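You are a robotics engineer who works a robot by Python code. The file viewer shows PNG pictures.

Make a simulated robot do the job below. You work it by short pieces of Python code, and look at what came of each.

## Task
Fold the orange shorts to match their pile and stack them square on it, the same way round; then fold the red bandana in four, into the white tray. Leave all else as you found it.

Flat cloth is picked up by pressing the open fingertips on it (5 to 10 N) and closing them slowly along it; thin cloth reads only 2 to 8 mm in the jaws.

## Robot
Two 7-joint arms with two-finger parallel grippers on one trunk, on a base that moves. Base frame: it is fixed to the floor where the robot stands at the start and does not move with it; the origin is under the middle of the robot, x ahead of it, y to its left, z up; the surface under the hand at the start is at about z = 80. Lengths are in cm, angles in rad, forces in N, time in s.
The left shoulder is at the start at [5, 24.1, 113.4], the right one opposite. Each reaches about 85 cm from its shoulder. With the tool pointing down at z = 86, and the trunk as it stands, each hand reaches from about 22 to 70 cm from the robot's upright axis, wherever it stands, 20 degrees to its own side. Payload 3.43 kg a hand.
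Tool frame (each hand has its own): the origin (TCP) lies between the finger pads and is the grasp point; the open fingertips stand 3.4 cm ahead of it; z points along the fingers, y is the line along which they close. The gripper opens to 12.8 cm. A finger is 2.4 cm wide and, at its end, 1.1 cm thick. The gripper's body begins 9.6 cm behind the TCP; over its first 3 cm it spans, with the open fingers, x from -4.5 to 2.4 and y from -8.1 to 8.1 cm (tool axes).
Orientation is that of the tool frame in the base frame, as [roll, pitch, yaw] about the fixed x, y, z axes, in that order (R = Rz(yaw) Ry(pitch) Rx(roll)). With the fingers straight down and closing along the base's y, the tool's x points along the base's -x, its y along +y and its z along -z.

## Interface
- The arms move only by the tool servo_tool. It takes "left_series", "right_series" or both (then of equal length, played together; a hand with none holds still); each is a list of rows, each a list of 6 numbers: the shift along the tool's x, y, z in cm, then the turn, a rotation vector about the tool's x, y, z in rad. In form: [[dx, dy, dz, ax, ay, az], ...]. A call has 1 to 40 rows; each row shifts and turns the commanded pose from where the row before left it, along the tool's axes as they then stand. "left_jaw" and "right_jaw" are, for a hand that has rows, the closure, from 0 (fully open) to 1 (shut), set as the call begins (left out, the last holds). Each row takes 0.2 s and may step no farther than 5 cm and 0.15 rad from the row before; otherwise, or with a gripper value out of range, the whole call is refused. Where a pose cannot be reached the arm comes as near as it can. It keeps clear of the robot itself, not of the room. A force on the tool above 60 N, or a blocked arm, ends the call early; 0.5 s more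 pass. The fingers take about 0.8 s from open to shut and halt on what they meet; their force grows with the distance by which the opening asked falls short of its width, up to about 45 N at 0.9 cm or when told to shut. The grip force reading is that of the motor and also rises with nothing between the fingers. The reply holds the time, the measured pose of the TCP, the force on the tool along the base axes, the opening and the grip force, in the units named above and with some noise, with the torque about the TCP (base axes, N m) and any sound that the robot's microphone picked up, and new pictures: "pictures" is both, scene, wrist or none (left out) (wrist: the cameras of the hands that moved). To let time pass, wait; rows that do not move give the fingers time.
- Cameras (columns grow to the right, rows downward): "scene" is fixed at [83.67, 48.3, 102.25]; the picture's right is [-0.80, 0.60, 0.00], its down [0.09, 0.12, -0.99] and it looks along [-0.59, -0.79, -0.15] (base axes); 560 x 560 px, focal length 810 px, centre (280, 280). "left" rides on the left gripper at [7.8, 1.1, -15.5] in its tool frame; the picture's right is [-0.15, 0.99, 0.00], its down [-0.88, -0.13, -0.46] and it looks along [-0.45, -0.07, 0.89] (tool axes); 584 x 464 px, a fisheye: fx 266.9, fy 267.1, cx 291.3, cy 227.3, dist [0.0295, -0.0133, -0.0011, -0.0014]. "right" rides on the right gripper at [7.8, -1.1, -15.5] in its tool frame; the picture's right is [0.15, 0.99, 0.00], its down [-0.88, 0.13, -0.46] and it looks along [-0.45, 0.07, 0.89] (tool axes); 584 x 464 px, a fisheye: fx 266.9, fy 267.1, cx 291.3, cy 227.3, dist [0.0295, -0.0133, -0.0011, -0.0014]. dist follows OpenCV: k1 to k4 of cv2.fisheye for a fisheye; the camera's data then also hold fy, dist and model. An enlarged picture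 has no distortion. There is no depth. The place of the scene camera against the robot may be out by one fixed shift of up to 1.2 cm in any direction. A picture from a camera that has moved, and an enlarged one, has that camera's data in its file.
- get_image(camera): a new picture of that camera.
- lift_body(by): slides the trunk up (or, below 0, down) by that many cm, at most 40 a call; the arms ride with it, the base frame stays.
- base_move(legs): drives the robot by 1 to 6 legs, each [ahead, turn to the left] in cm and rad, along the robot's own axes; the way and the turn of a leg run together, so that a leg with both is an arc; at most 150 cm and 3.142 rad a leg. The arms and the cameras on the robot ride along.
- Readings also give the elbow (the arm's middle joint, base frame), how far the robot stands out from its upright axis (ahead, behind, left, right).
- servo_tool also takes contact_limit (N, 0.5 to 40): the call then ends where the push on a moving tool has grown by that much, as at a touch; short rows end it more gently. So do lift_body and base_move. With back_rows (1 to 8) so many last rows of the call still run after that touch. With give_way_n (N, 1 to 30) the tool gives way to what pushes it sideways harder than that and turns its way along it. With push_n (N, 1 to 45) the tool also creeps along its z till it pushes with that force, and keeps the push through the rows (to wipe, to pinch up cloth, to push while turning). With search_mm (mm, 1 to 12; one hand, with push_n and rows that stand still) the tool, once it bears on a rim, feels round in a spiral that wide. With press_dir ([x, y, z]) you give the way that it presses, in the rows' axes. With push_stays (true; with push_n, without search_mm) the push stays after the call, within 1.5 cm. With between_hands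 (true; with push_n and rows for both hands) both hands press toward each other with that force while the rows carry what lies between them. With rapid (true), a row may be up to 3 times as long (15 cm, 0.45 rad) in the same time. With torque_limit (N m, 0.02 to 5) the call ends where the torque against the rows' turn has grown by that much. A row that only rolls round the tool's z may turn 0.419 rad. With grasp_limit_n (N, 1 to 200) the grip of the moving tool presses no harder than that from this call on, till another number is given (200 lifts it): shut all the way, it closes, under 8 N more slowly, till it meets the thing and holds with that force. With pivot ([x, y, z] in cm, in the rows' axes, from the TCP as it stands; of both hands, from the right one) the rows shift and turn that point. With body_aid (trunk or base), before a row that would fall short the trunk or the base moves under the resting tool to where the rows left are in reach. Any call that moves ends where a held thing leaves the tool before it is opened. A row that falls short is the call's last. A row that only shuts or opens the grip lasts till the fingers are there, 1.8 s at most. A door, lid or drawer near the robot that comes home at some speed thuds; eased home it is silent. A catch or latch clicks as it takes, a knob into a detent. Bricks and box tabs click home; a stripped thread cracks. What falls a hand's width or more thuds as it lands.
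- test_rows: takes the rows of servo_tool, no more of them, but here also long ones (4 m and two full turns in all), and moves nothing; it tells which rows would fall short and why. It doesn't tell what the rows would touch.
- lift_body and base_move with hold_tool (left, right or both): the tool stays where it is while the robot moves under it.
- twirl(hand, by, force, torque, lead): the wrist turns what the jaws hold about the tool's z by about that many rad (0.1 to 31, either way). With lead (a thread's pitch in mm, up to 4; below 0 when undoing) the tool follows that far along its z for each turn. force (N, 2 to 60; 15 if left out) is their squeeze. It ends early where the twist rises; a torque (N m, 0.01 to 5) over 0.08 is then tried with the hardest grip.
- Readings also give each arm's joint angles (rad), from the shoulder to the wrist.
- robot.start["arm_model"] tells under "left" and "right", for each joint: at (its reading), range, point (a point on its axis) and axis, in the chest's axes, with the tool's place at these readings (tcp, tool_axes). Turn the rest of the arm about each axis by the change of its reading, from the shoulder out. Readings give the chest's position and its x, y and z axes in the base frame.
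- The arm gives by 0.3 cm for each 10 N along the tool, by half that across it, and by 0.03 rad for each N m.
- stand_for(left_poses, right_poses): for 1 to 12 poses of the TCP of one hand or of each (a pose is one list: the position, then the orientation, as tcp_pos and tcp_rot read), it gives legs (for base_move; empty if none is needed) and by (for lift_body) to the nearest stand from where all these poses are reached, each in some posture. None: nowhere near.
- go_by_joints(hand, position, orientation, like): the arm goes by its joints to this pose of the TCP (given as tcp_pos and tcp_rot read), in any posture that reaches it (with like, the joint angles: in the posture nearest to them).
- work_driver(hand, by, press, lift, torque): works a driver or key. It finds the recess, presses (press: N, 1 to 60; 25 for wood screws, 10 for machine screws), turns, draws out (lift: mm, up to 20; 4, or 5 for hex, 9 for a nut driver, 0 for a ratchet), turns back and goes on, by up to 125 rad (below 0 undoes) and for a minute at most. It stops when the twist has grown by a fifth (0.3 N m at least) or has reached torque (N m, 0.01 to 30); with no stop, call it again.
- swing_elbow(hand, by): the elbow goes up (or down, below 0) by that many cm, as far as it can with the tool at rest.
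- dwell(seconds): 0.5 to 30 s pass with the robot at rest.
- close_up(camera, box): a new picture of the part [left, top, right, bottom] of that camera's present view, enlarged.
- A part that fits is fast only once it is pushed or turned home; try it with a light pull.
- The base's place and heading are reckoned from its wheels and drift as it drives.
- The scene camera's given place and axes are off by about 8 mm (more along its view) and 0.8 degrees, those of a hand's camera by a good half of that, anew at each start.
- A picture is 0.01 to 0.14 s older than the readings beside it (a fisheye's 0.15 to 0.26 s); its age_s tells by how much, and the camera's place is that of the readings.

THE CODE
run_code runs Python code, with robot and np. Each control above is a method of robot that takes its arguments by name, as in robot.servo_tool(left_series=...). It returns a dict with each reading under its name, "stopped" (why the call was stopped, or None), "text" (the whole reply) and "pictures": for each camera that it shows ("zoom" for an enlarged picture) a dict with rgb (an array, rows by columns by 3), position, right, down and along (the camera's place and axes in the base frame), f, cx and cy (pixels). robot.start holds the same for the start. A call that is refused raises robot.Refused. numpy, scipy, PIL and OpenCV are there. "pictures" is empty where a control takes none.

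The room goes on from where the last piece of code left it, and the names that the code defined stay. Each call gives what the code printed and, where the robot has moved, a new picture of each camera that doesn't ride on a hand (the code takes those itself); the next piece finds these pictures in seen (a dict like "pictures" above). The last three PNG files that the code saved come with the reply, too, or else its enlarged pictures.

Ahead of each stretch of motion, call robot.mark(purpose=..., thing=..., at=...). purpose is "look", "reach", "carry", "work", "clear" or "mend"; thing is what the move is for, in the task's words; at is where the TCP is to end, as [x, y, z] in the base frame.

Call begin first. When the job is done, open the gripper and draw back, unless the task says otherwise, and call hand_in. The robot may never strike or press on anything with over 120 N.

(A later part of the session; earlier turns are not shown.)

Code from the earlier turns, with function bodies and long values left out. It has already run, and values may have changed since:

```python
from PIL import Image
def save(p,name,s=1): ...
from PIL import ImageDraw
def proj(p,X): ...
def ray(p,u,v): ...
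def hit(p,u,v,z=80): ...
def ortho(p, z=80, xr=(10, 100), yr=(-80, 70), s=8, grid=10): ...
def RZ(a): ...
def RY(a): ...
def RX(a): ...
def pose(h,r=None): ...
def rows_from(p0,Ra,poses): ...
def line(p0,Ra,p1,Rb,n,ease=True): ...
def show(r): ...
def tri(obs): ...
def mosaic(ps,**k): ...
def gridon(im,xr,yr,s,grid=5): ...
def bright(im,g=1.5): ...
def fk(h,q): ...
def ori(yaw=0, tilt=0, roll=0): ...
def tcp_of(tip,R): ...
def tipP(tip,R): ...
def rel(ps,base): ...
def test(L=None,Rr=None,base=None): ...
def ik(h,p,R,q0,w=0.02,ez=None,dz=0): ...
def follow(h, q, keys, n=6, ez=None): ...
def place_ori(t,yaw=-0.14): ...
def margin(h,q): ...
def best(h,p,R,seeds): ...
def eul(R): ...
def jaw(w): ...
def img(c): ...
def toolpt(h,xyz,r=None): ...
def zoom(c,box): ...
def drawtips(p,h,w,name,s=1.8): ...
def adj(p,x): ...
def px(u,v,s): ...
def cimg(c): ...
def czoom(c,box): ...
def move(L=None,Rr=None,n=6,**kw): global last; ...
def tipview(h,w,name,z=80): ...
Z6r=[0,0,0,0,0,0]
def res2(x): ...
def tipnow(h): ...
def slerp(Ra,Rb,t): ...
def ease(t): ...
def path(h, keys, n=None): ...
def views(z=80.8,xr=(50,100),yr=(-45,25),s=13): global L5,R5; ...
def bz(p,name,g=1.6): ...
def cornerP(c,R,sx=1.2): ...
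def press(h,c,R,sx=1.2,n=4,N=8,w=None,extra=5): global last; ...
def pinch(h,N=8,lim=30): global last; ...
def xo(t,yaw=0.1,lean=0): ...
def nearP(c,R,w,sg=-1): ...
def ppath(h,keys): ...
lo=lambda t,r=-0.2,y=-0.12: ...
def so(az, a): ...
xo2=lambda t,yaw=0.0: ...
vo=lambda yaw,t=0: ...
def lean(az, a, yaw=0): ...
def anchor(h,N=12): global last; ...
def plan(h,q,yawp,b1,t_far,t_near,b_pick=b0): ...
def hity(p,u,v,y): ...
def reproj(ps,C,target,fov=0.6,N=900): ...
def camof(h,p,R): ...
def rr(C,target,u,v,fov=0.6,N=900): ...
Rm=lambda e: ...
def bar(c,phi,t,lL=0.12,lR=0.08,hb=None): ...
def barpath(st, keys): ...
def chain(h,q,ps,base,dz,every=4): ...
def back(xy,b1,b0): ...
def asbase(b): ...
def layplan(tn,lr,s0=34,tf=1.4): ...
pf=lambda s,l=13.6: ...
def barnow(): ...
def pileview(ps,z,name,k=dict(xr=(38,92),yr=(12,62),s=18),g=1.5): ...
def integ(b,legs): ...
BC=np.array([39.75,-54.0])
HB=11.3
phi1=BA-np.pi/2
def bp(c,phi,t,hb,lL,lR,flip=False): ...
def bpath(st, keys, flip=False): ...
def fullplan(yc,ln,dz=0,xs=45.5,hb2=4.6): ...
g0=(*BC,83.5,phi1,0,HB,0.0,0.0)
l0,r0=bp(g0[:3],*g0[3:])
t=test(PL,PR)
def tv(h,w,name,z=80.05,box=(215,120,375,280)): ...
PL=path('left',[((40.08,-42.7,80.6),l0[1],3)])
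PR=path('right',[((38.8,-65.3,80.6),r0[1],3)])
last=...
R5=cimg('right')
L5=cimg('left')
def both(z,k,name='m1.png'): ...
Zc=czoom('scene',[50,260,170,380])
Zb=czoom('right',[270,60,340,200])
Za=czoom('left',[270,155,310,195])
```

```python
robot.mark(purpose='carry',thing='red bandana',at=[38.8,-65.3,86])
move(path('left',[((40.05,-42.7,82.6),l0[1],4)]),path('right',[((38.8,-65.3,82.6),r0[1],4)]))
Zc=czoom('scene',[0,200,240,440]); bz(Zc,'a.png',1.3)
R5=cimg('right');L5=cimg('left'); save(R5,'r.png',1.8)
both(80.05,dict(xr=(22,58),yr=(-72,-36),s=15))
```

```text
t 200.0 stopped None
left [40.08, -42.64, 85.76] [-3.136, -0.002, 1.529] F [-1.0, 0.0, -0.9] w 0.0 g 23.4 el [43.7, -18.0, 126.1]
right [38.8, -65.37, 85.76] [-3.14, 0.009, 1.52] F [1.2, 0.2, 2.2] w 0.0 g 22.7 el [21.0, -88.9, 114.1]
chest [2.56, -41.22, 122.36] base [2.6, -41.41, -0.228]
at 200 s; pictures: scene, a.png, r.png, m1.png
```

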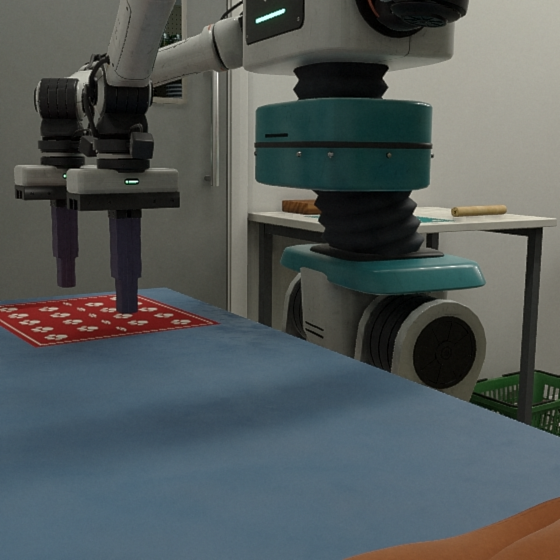

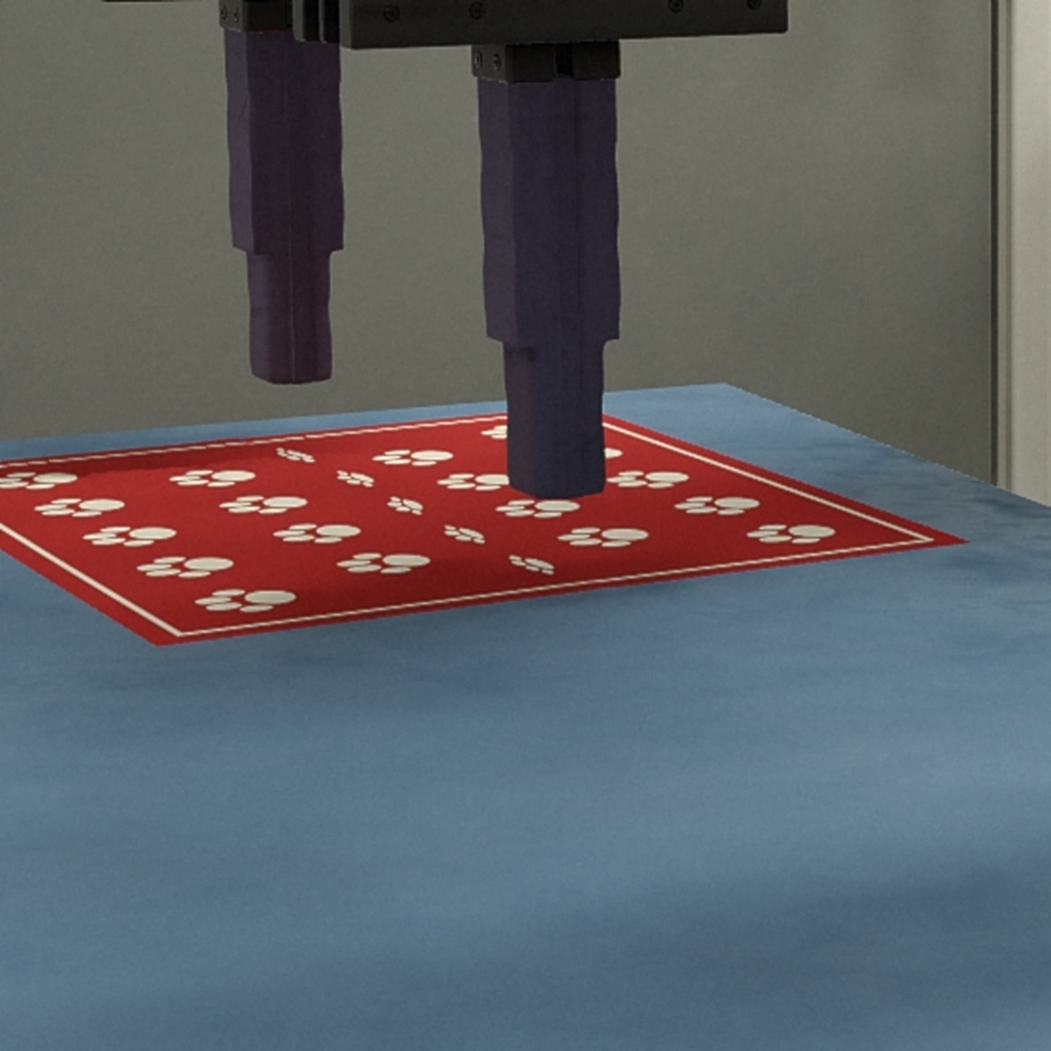

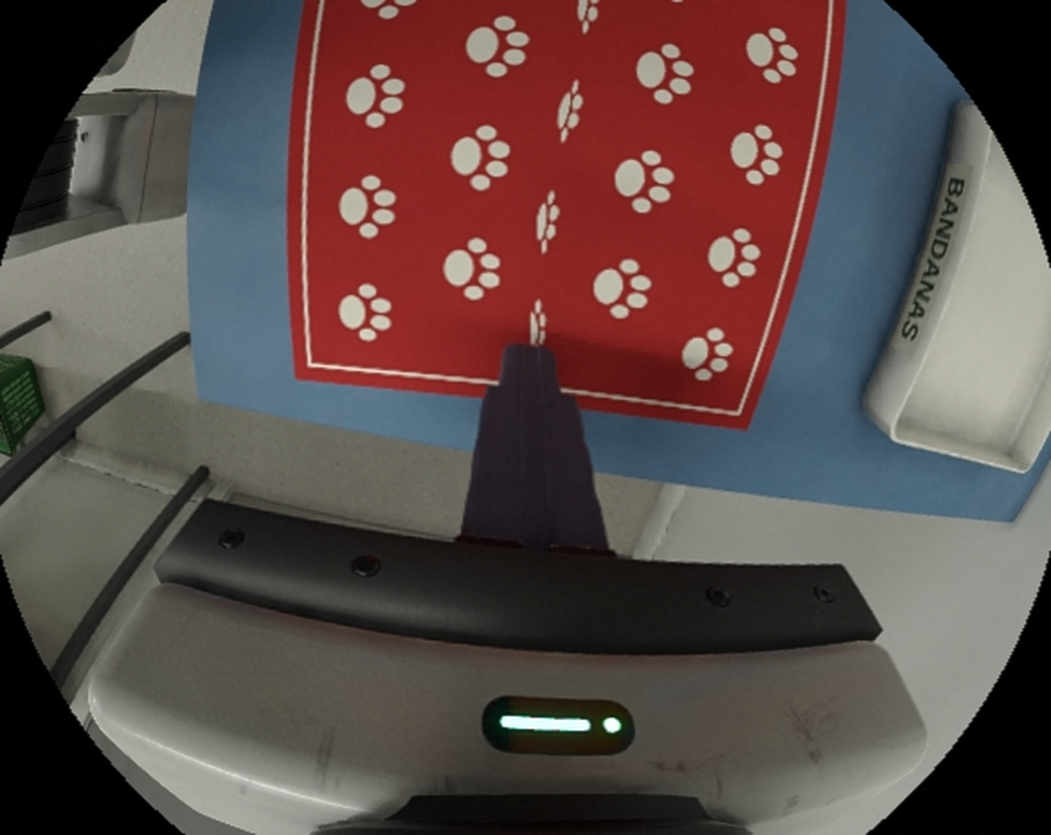

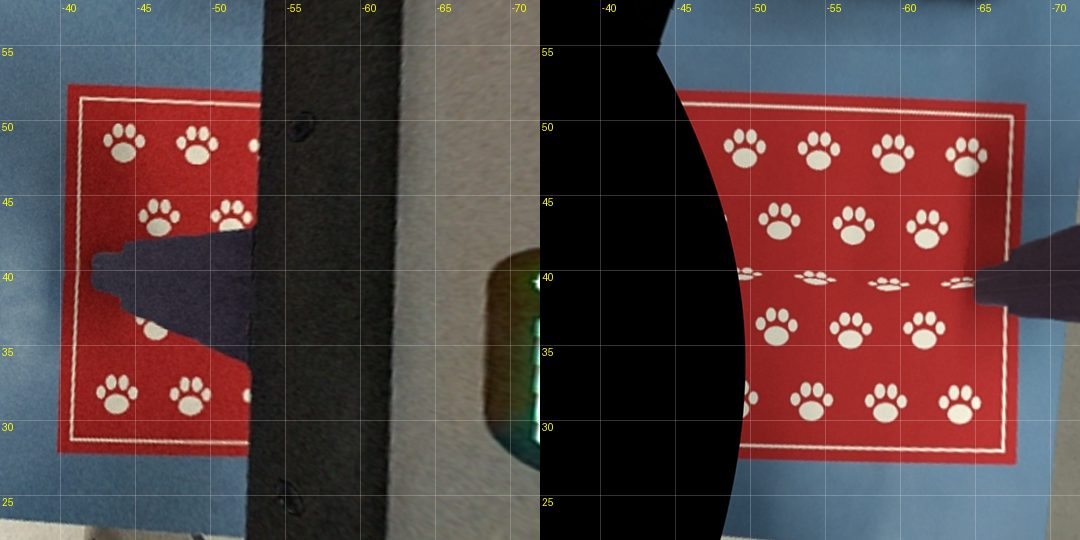

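```python
R5=cimg('right');L5=cimg('left')
Zb=czoom('right',[230,20,390,200]); bz(Zb,'b.png',1.2)
Zc=czoom('scene',[40,280,150,360]); bz(Zc,'a.png',1.3)
k=dict(xr=(30,50),yr=(-70,-50),s=50)
gridon(bright(mosaic([R5,Zb],z=80.05,**k),1.2),**k).save('m1.png')
```

```text
at 200 s; pictures: b.png, a.png, m1.png
```

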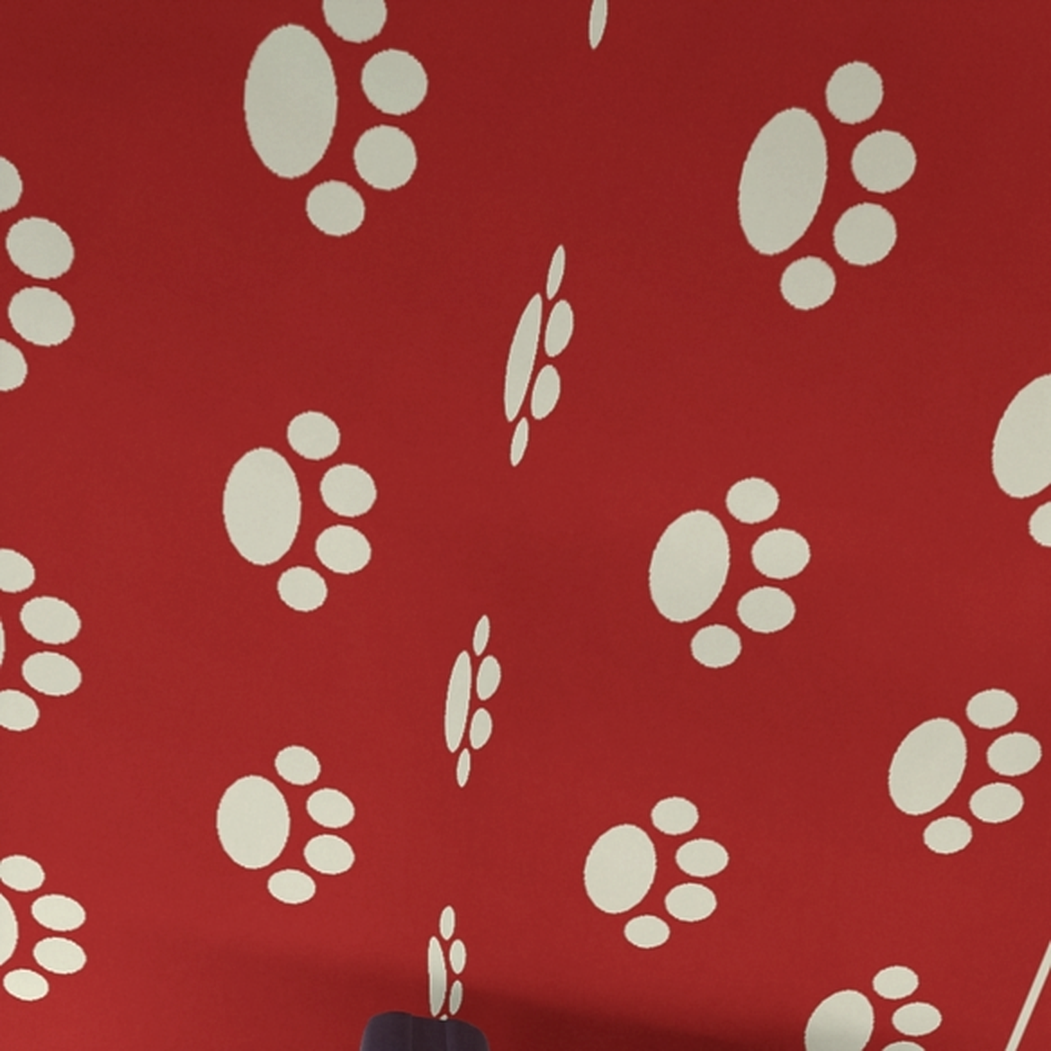

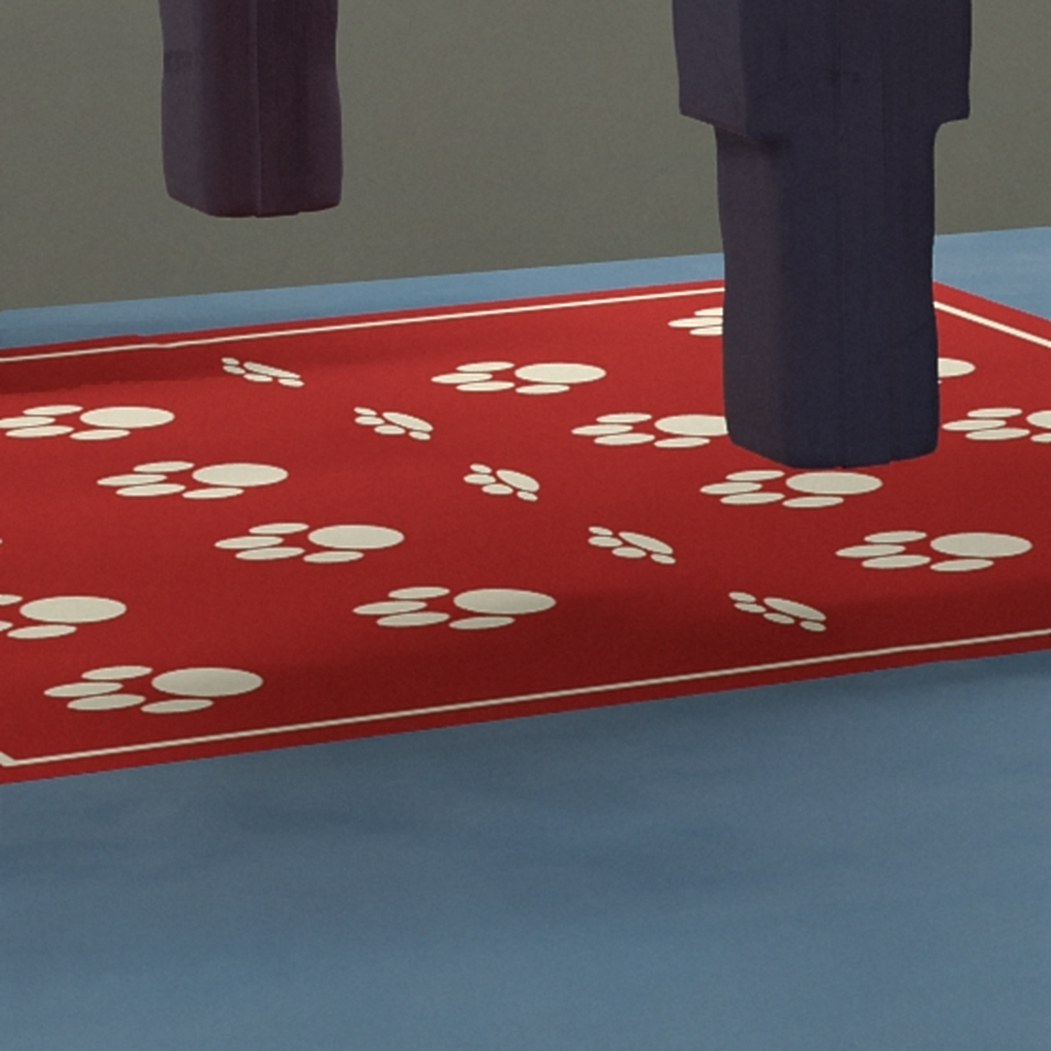

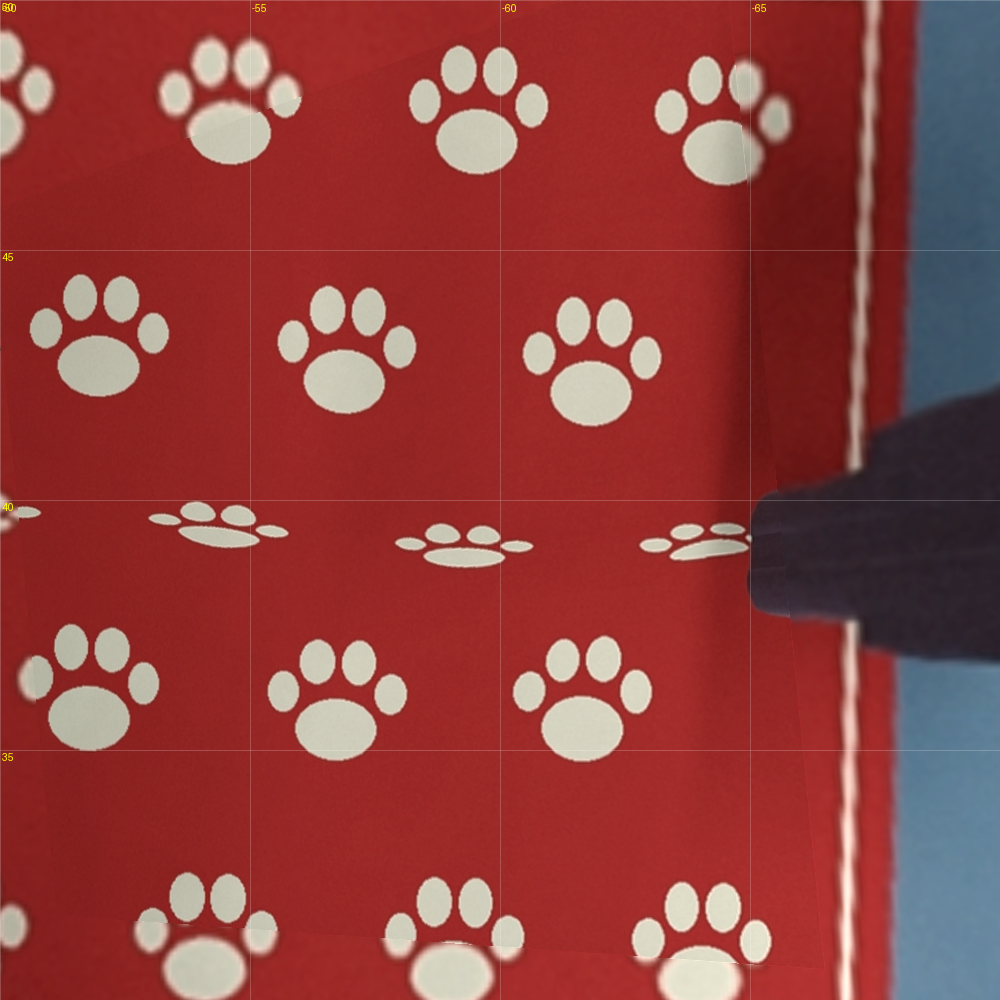

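```python
robot.mark(purpose='mend',thing='red bandana',at=[39.1,-65.2,83.5])
RL1=RZ(phi1)@vo(0,0.1); RR1=RZ(phi1)@vo(0,-0.1)
move(path('left',[((40.1,-42.8,82.2),RL1,3),((40.1,-42.9,80.7),RL1,2)]),path('right',[((39.1,-65.1,82.2),RR1,3),((39.1,-65.0,80.7),RR1,2)]),left_jaw=jaw(4.6),right_jaw=jaw(4.6))
last=robot.servo_tool(left_series=[[0,0,0.25,0,0,0]]+[Z6r]*4,right_series=[[0,0,0.25,0,0,0]]+[Z6r]*4,push_n=7); show(last)
print(tipnow('left'),tipnow('right'))
def squeeze(ws,N=7,rows=1,hands=('left','right'),**kw):
    global last
    for w in ws:
        a={}
        for h in hands: a[h+'_series']=[Z6r]*rows; a[h+'_jaw']=jaw(w)
        last=robot.servo_tool(push_n=N,**a,**kw)
        print(w,last['time'],[(last[h+'_gripper_width'],last[h+'_grasp_force'],last[h+'_ft_force'][2]) for h in hands],last['stopped'])
squeeze([4.0,3.4,2.8])
Zb=czoom('right',[230,40,390,220]); bz(Zb,'b.png',1.2)
Zc=czoom('scene',[40,270,160,360]); bz(Zc,'a.png',1.3)
```

```text
t 201.4 stopped None
left [40.08, -42.63, 84.06] [3.136, 0.099, 1.52] F [-0.2, 0.3, 1.9] w 4.6 g 0.1 el [43.7, -16.1, 125.0]
right [39.09, -65.34, 84.09] [-3.138, -0.103, 1.531] F [-0.2, 0.2, 0.6] w 4.63 g 0.1 el [19.4, -89.8, 113.2]
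chest [2.56, -41.23, 122.48] base [2.6, -41.41, -0.228]
t 202.6 stopped None
left [40.04, -42.63, 83.56] [3.136, 0.099, 1.52] F [0.1, 0.1, 6.6] w 4.6 g 0.1 el [43.8, -16.2, 124.6]
right [39.16, -65.23, 83.54] [-3.14, -0.101, 1.531] F [-0.8, 0.4, 8.6] w 4.63 g 0.8 el [19.5, -89.6, 112.9]
chest [2.51, -41.21, 122.5] base [2.6, -41.41, -0.228]
[ 40.04192788 -42.9665772   80.17670101] [ 39.16822849 -64.88723996  80.15733125]
4.0 203.6 [(4.0, 0.3, 8.0), (3.75, 0.0, 6.4)] None
3.4 204.4 [(3.4, 0.0, 7.1), (3.36, 0.4, 6.5)] None
2.8 205.2 [(2.82, 0.2, 7.1), (2.77, 0.5, 5.3)] None
at 205 s; pictures: scene, b.png, a.png
```

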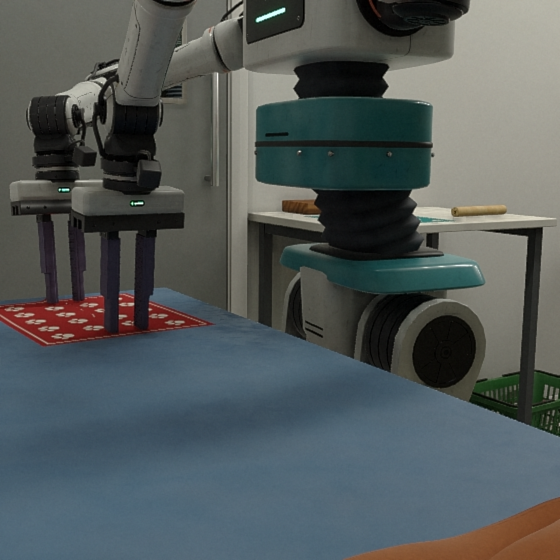

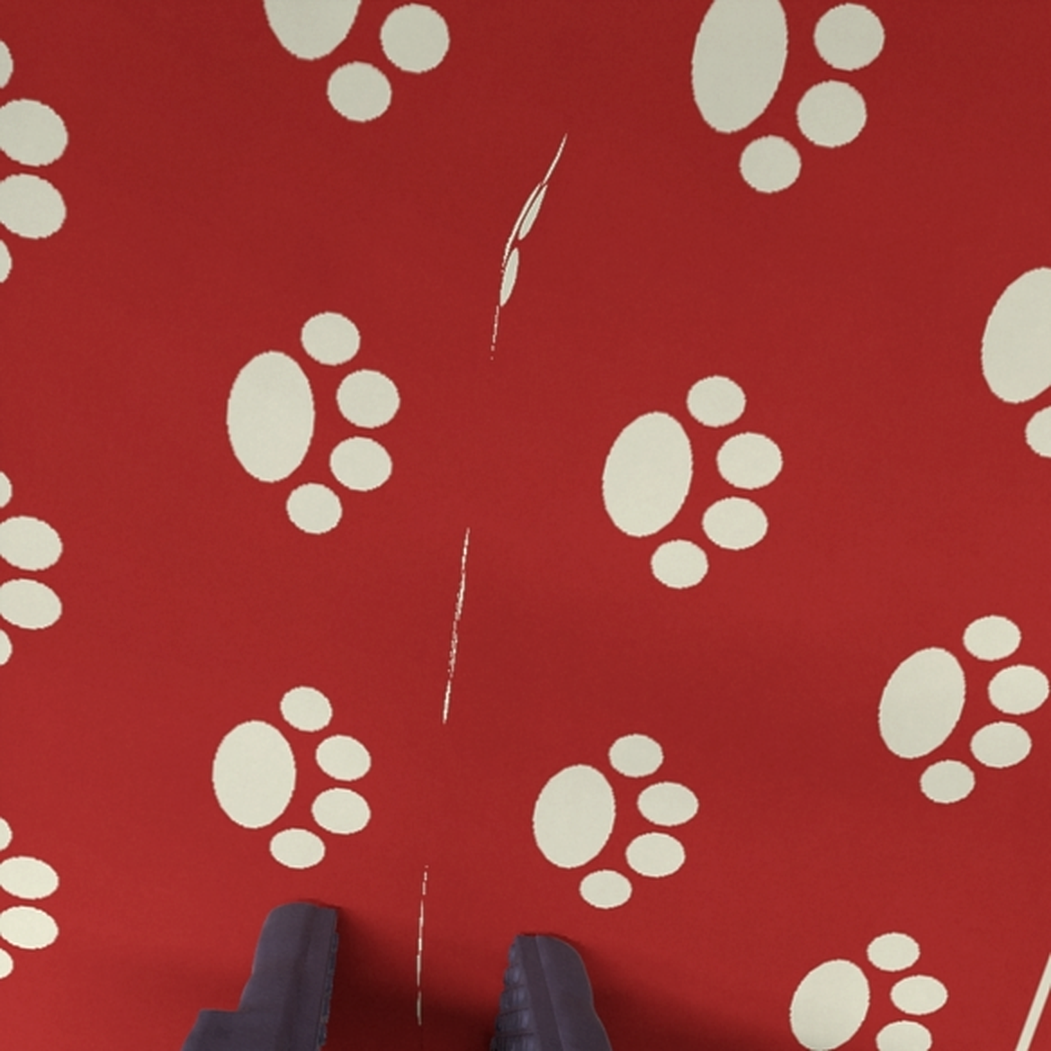

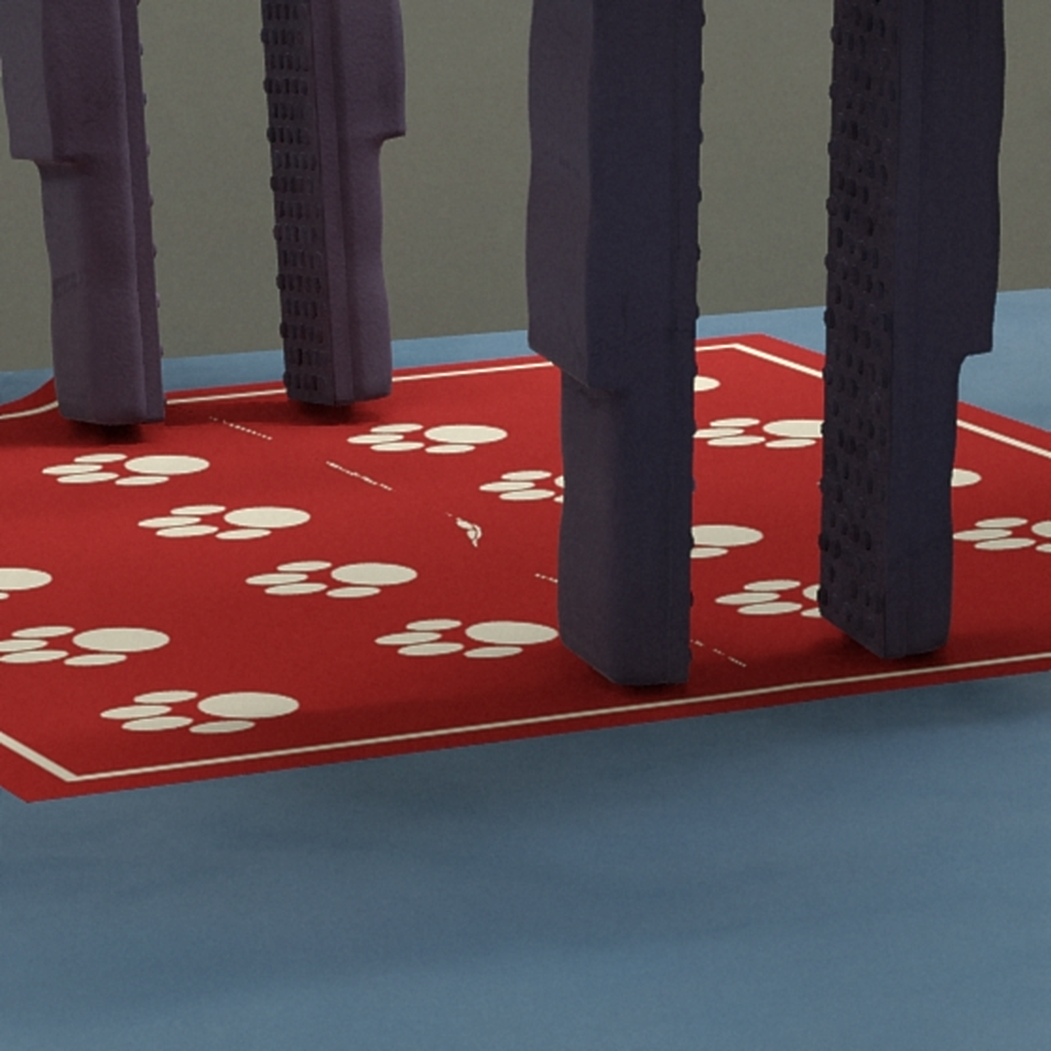

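```python
Zb=czoom('right',[240,160,370,270]); bz(Zb,'b.png',1.5)
Zc=czoom('scene',[15,275,85,325]); bz(Zc,'a.png',1.5)
Za=czoom('left',[235,130,355,240]); bz(Za,'c.png',1.8)
```

```text
at 205 s; pictures: b.png, a.png, c.png
```

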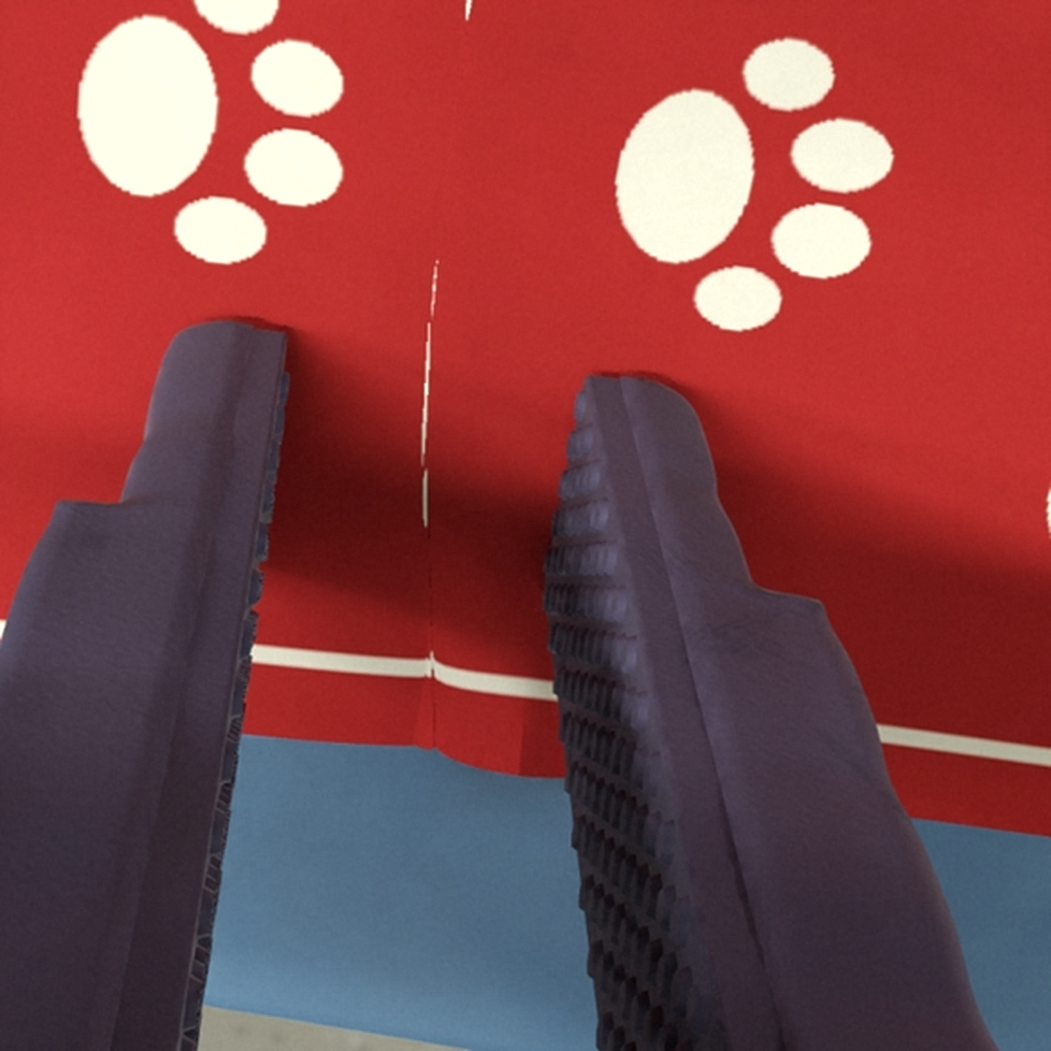

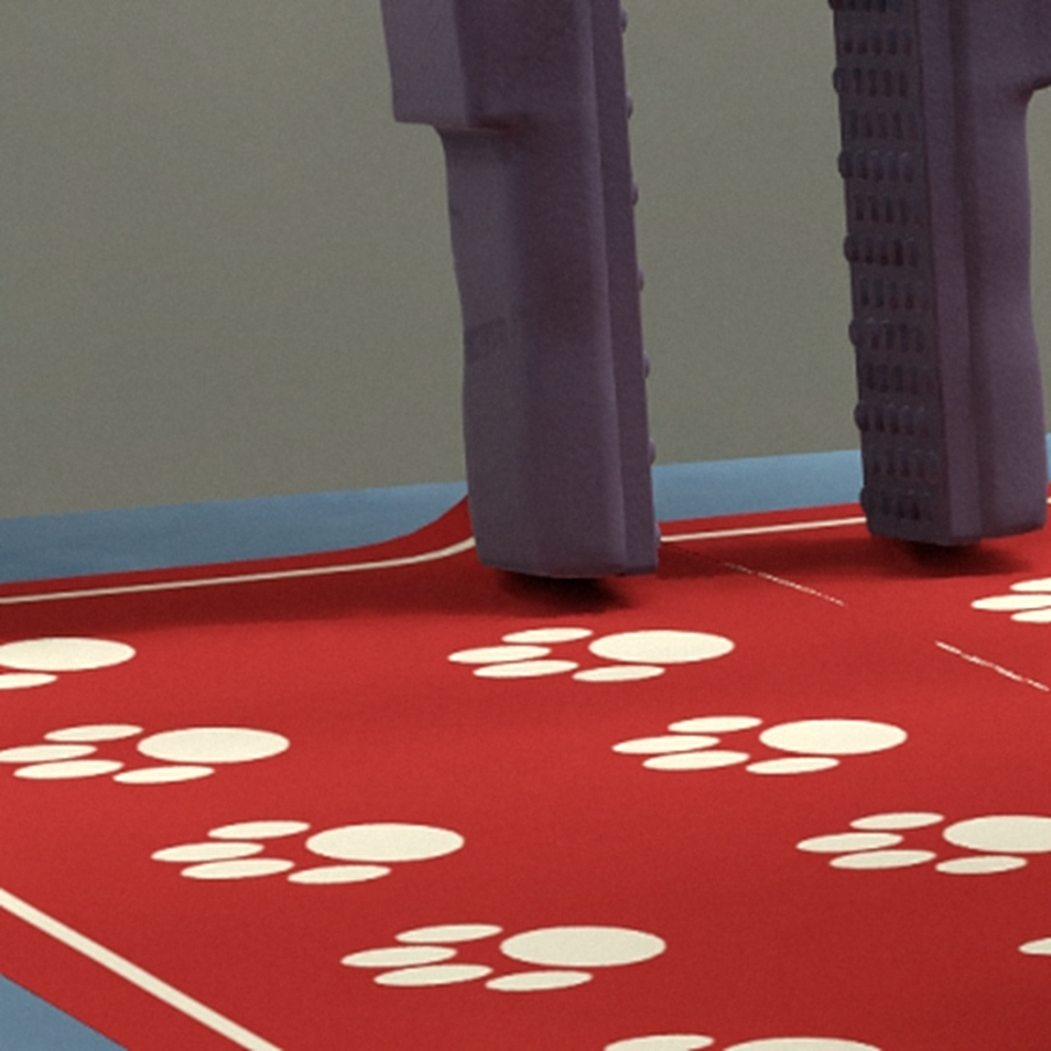

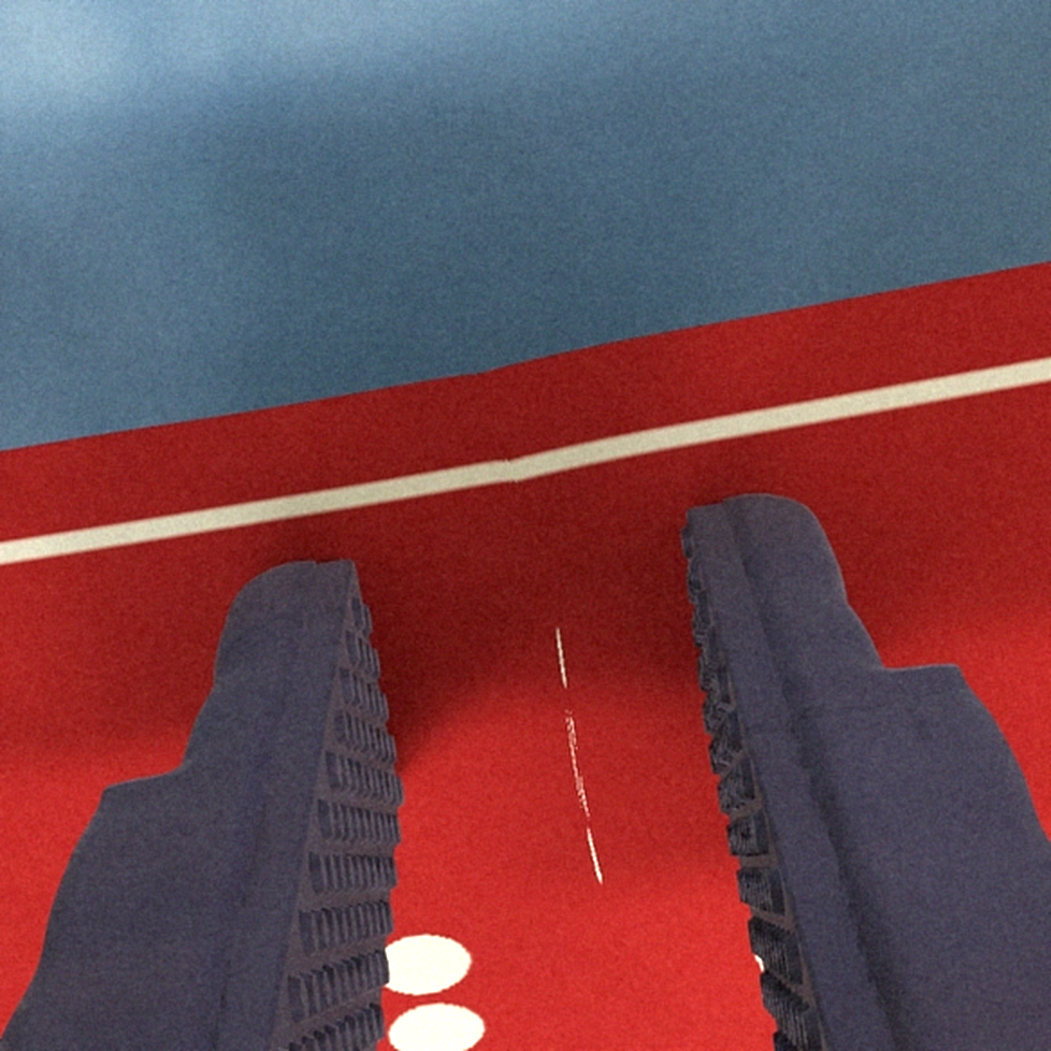

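```python
robot.mark(purpose='mend',thing='red bandana',at=list(map(float,pose('right')[0])))
squeeze([7.6],rows=3)
R5=cimg('right');L5=cimg('left')
Zb=czoom('right',[210,60,400,270]); bz(Zb,'b.png',1.2)
Zc=czoom('scene',[10,250,180,370]); bz(Zc,'a.png',1.3)
both(80.05,dict(xr=(22,58),yr=(-72,-36),s=15))
```

```text
7.6 206.8 [(7.54, 0.0, 5.7), (7.62, 0.0, 10.0)] None
at 207 s; pictures: scene, b.png, a.png, m1.png
```

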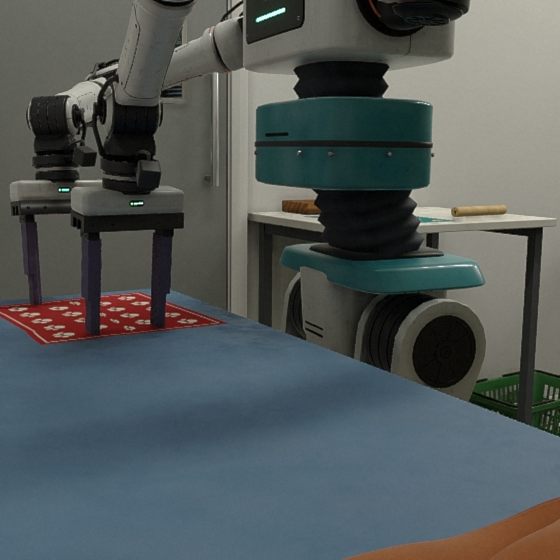

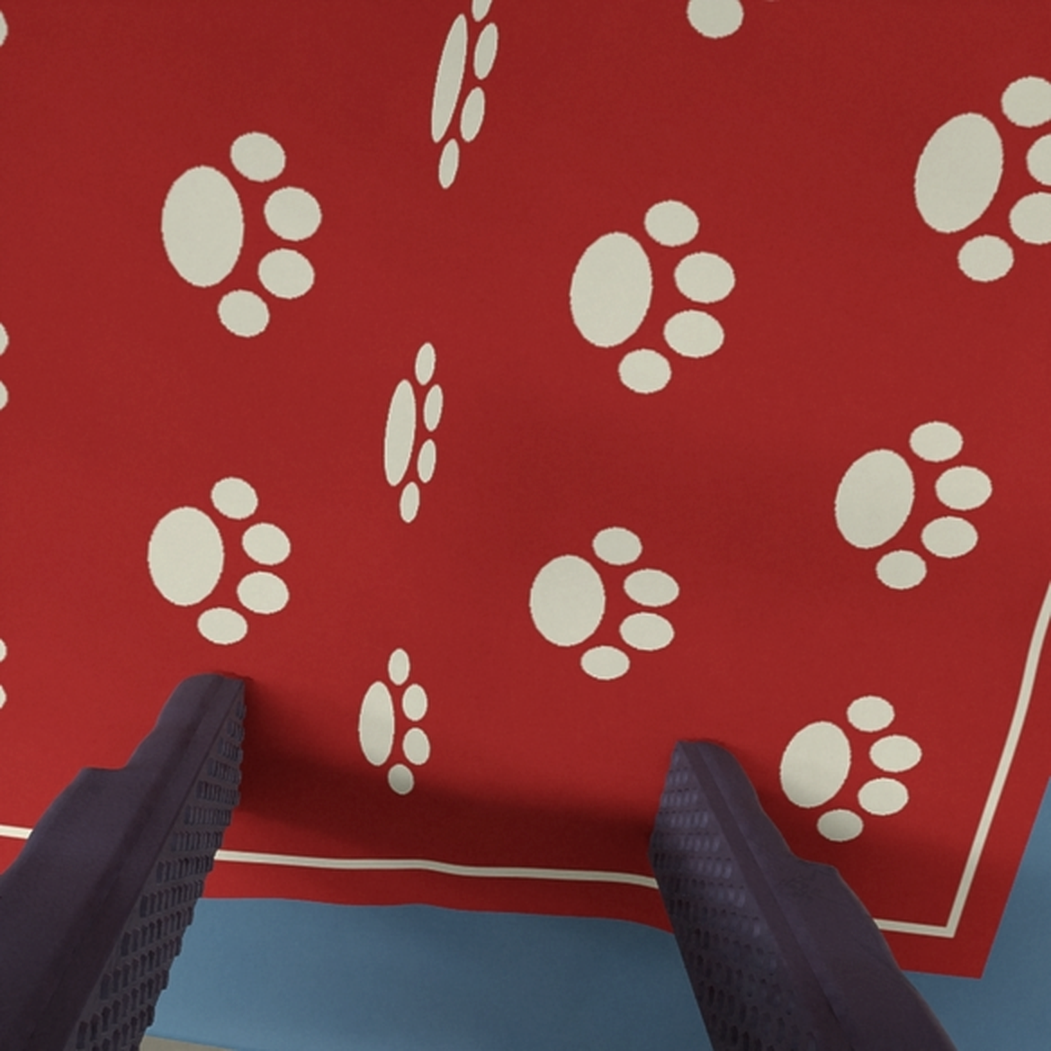

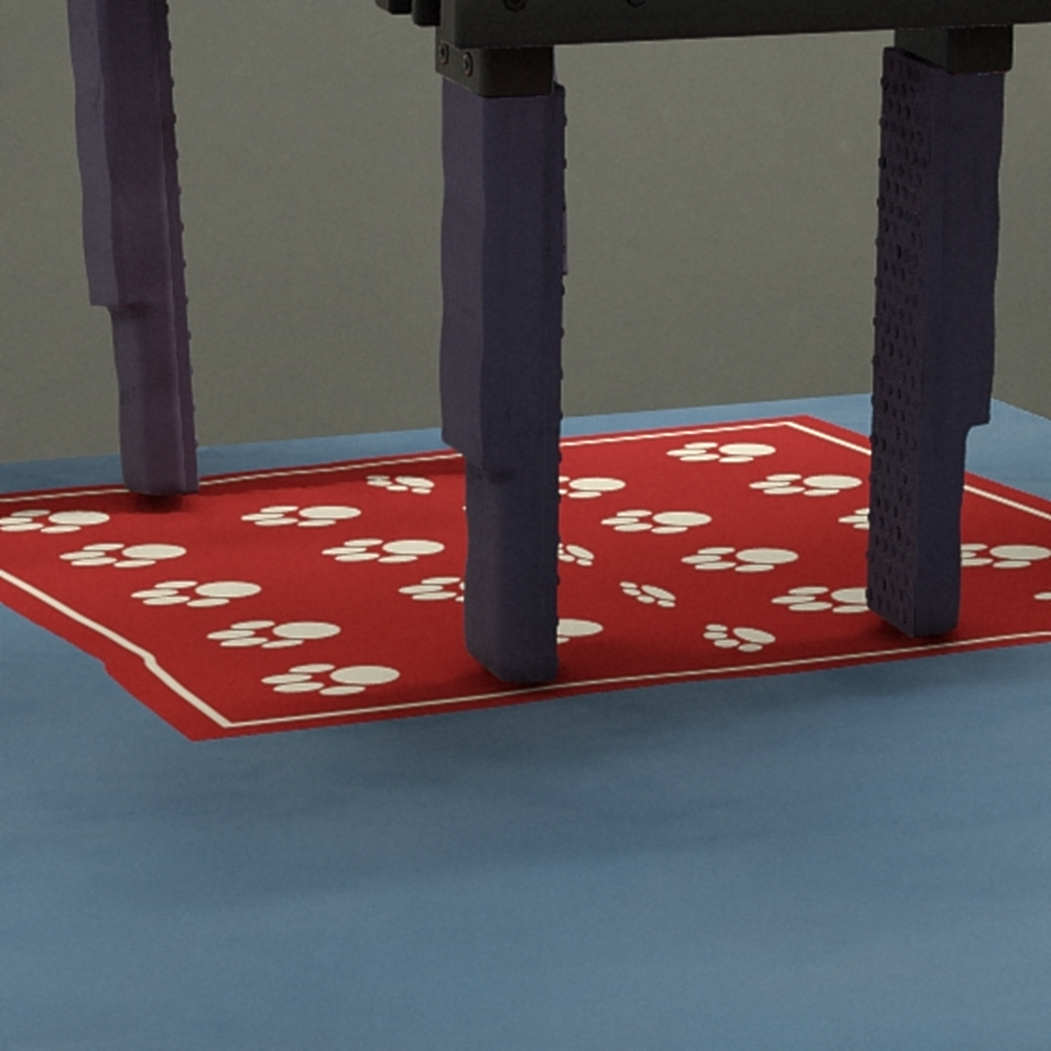

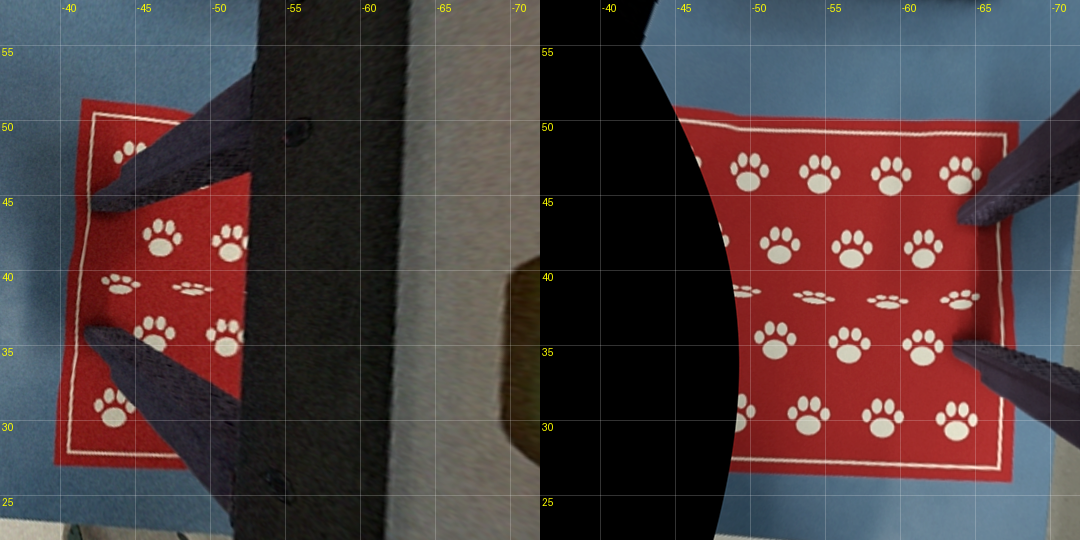

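```python
robot.mark(purpose='mend',thing='red bandana',at=list(map(float,pose('right')[0])))
squeeze([6.6,5.6,4.6],hands=('right',))
R5=cimg('right');L5=cimg('left')
Zb=czoom('right',[210,60,400,270]); bz(Zb,'b.png',1.2)
Zc=czoom('scene',[10,250,180,370]); bz(Zc,'a.png',1.3)
both(80.05,dict(xr=(22,58),yr=(-72,-36),s=15))
```

```text
6.6 212.0 [(6.63, 0.1, 7.0)] None
5.6 213.0 [(5.59, 0.4, 7.1)] None
4.6 215.4 [(4.6, 0.4, 8.3)] None
at 215 s; pictures: scene, b.png, a.png, m1.png
```

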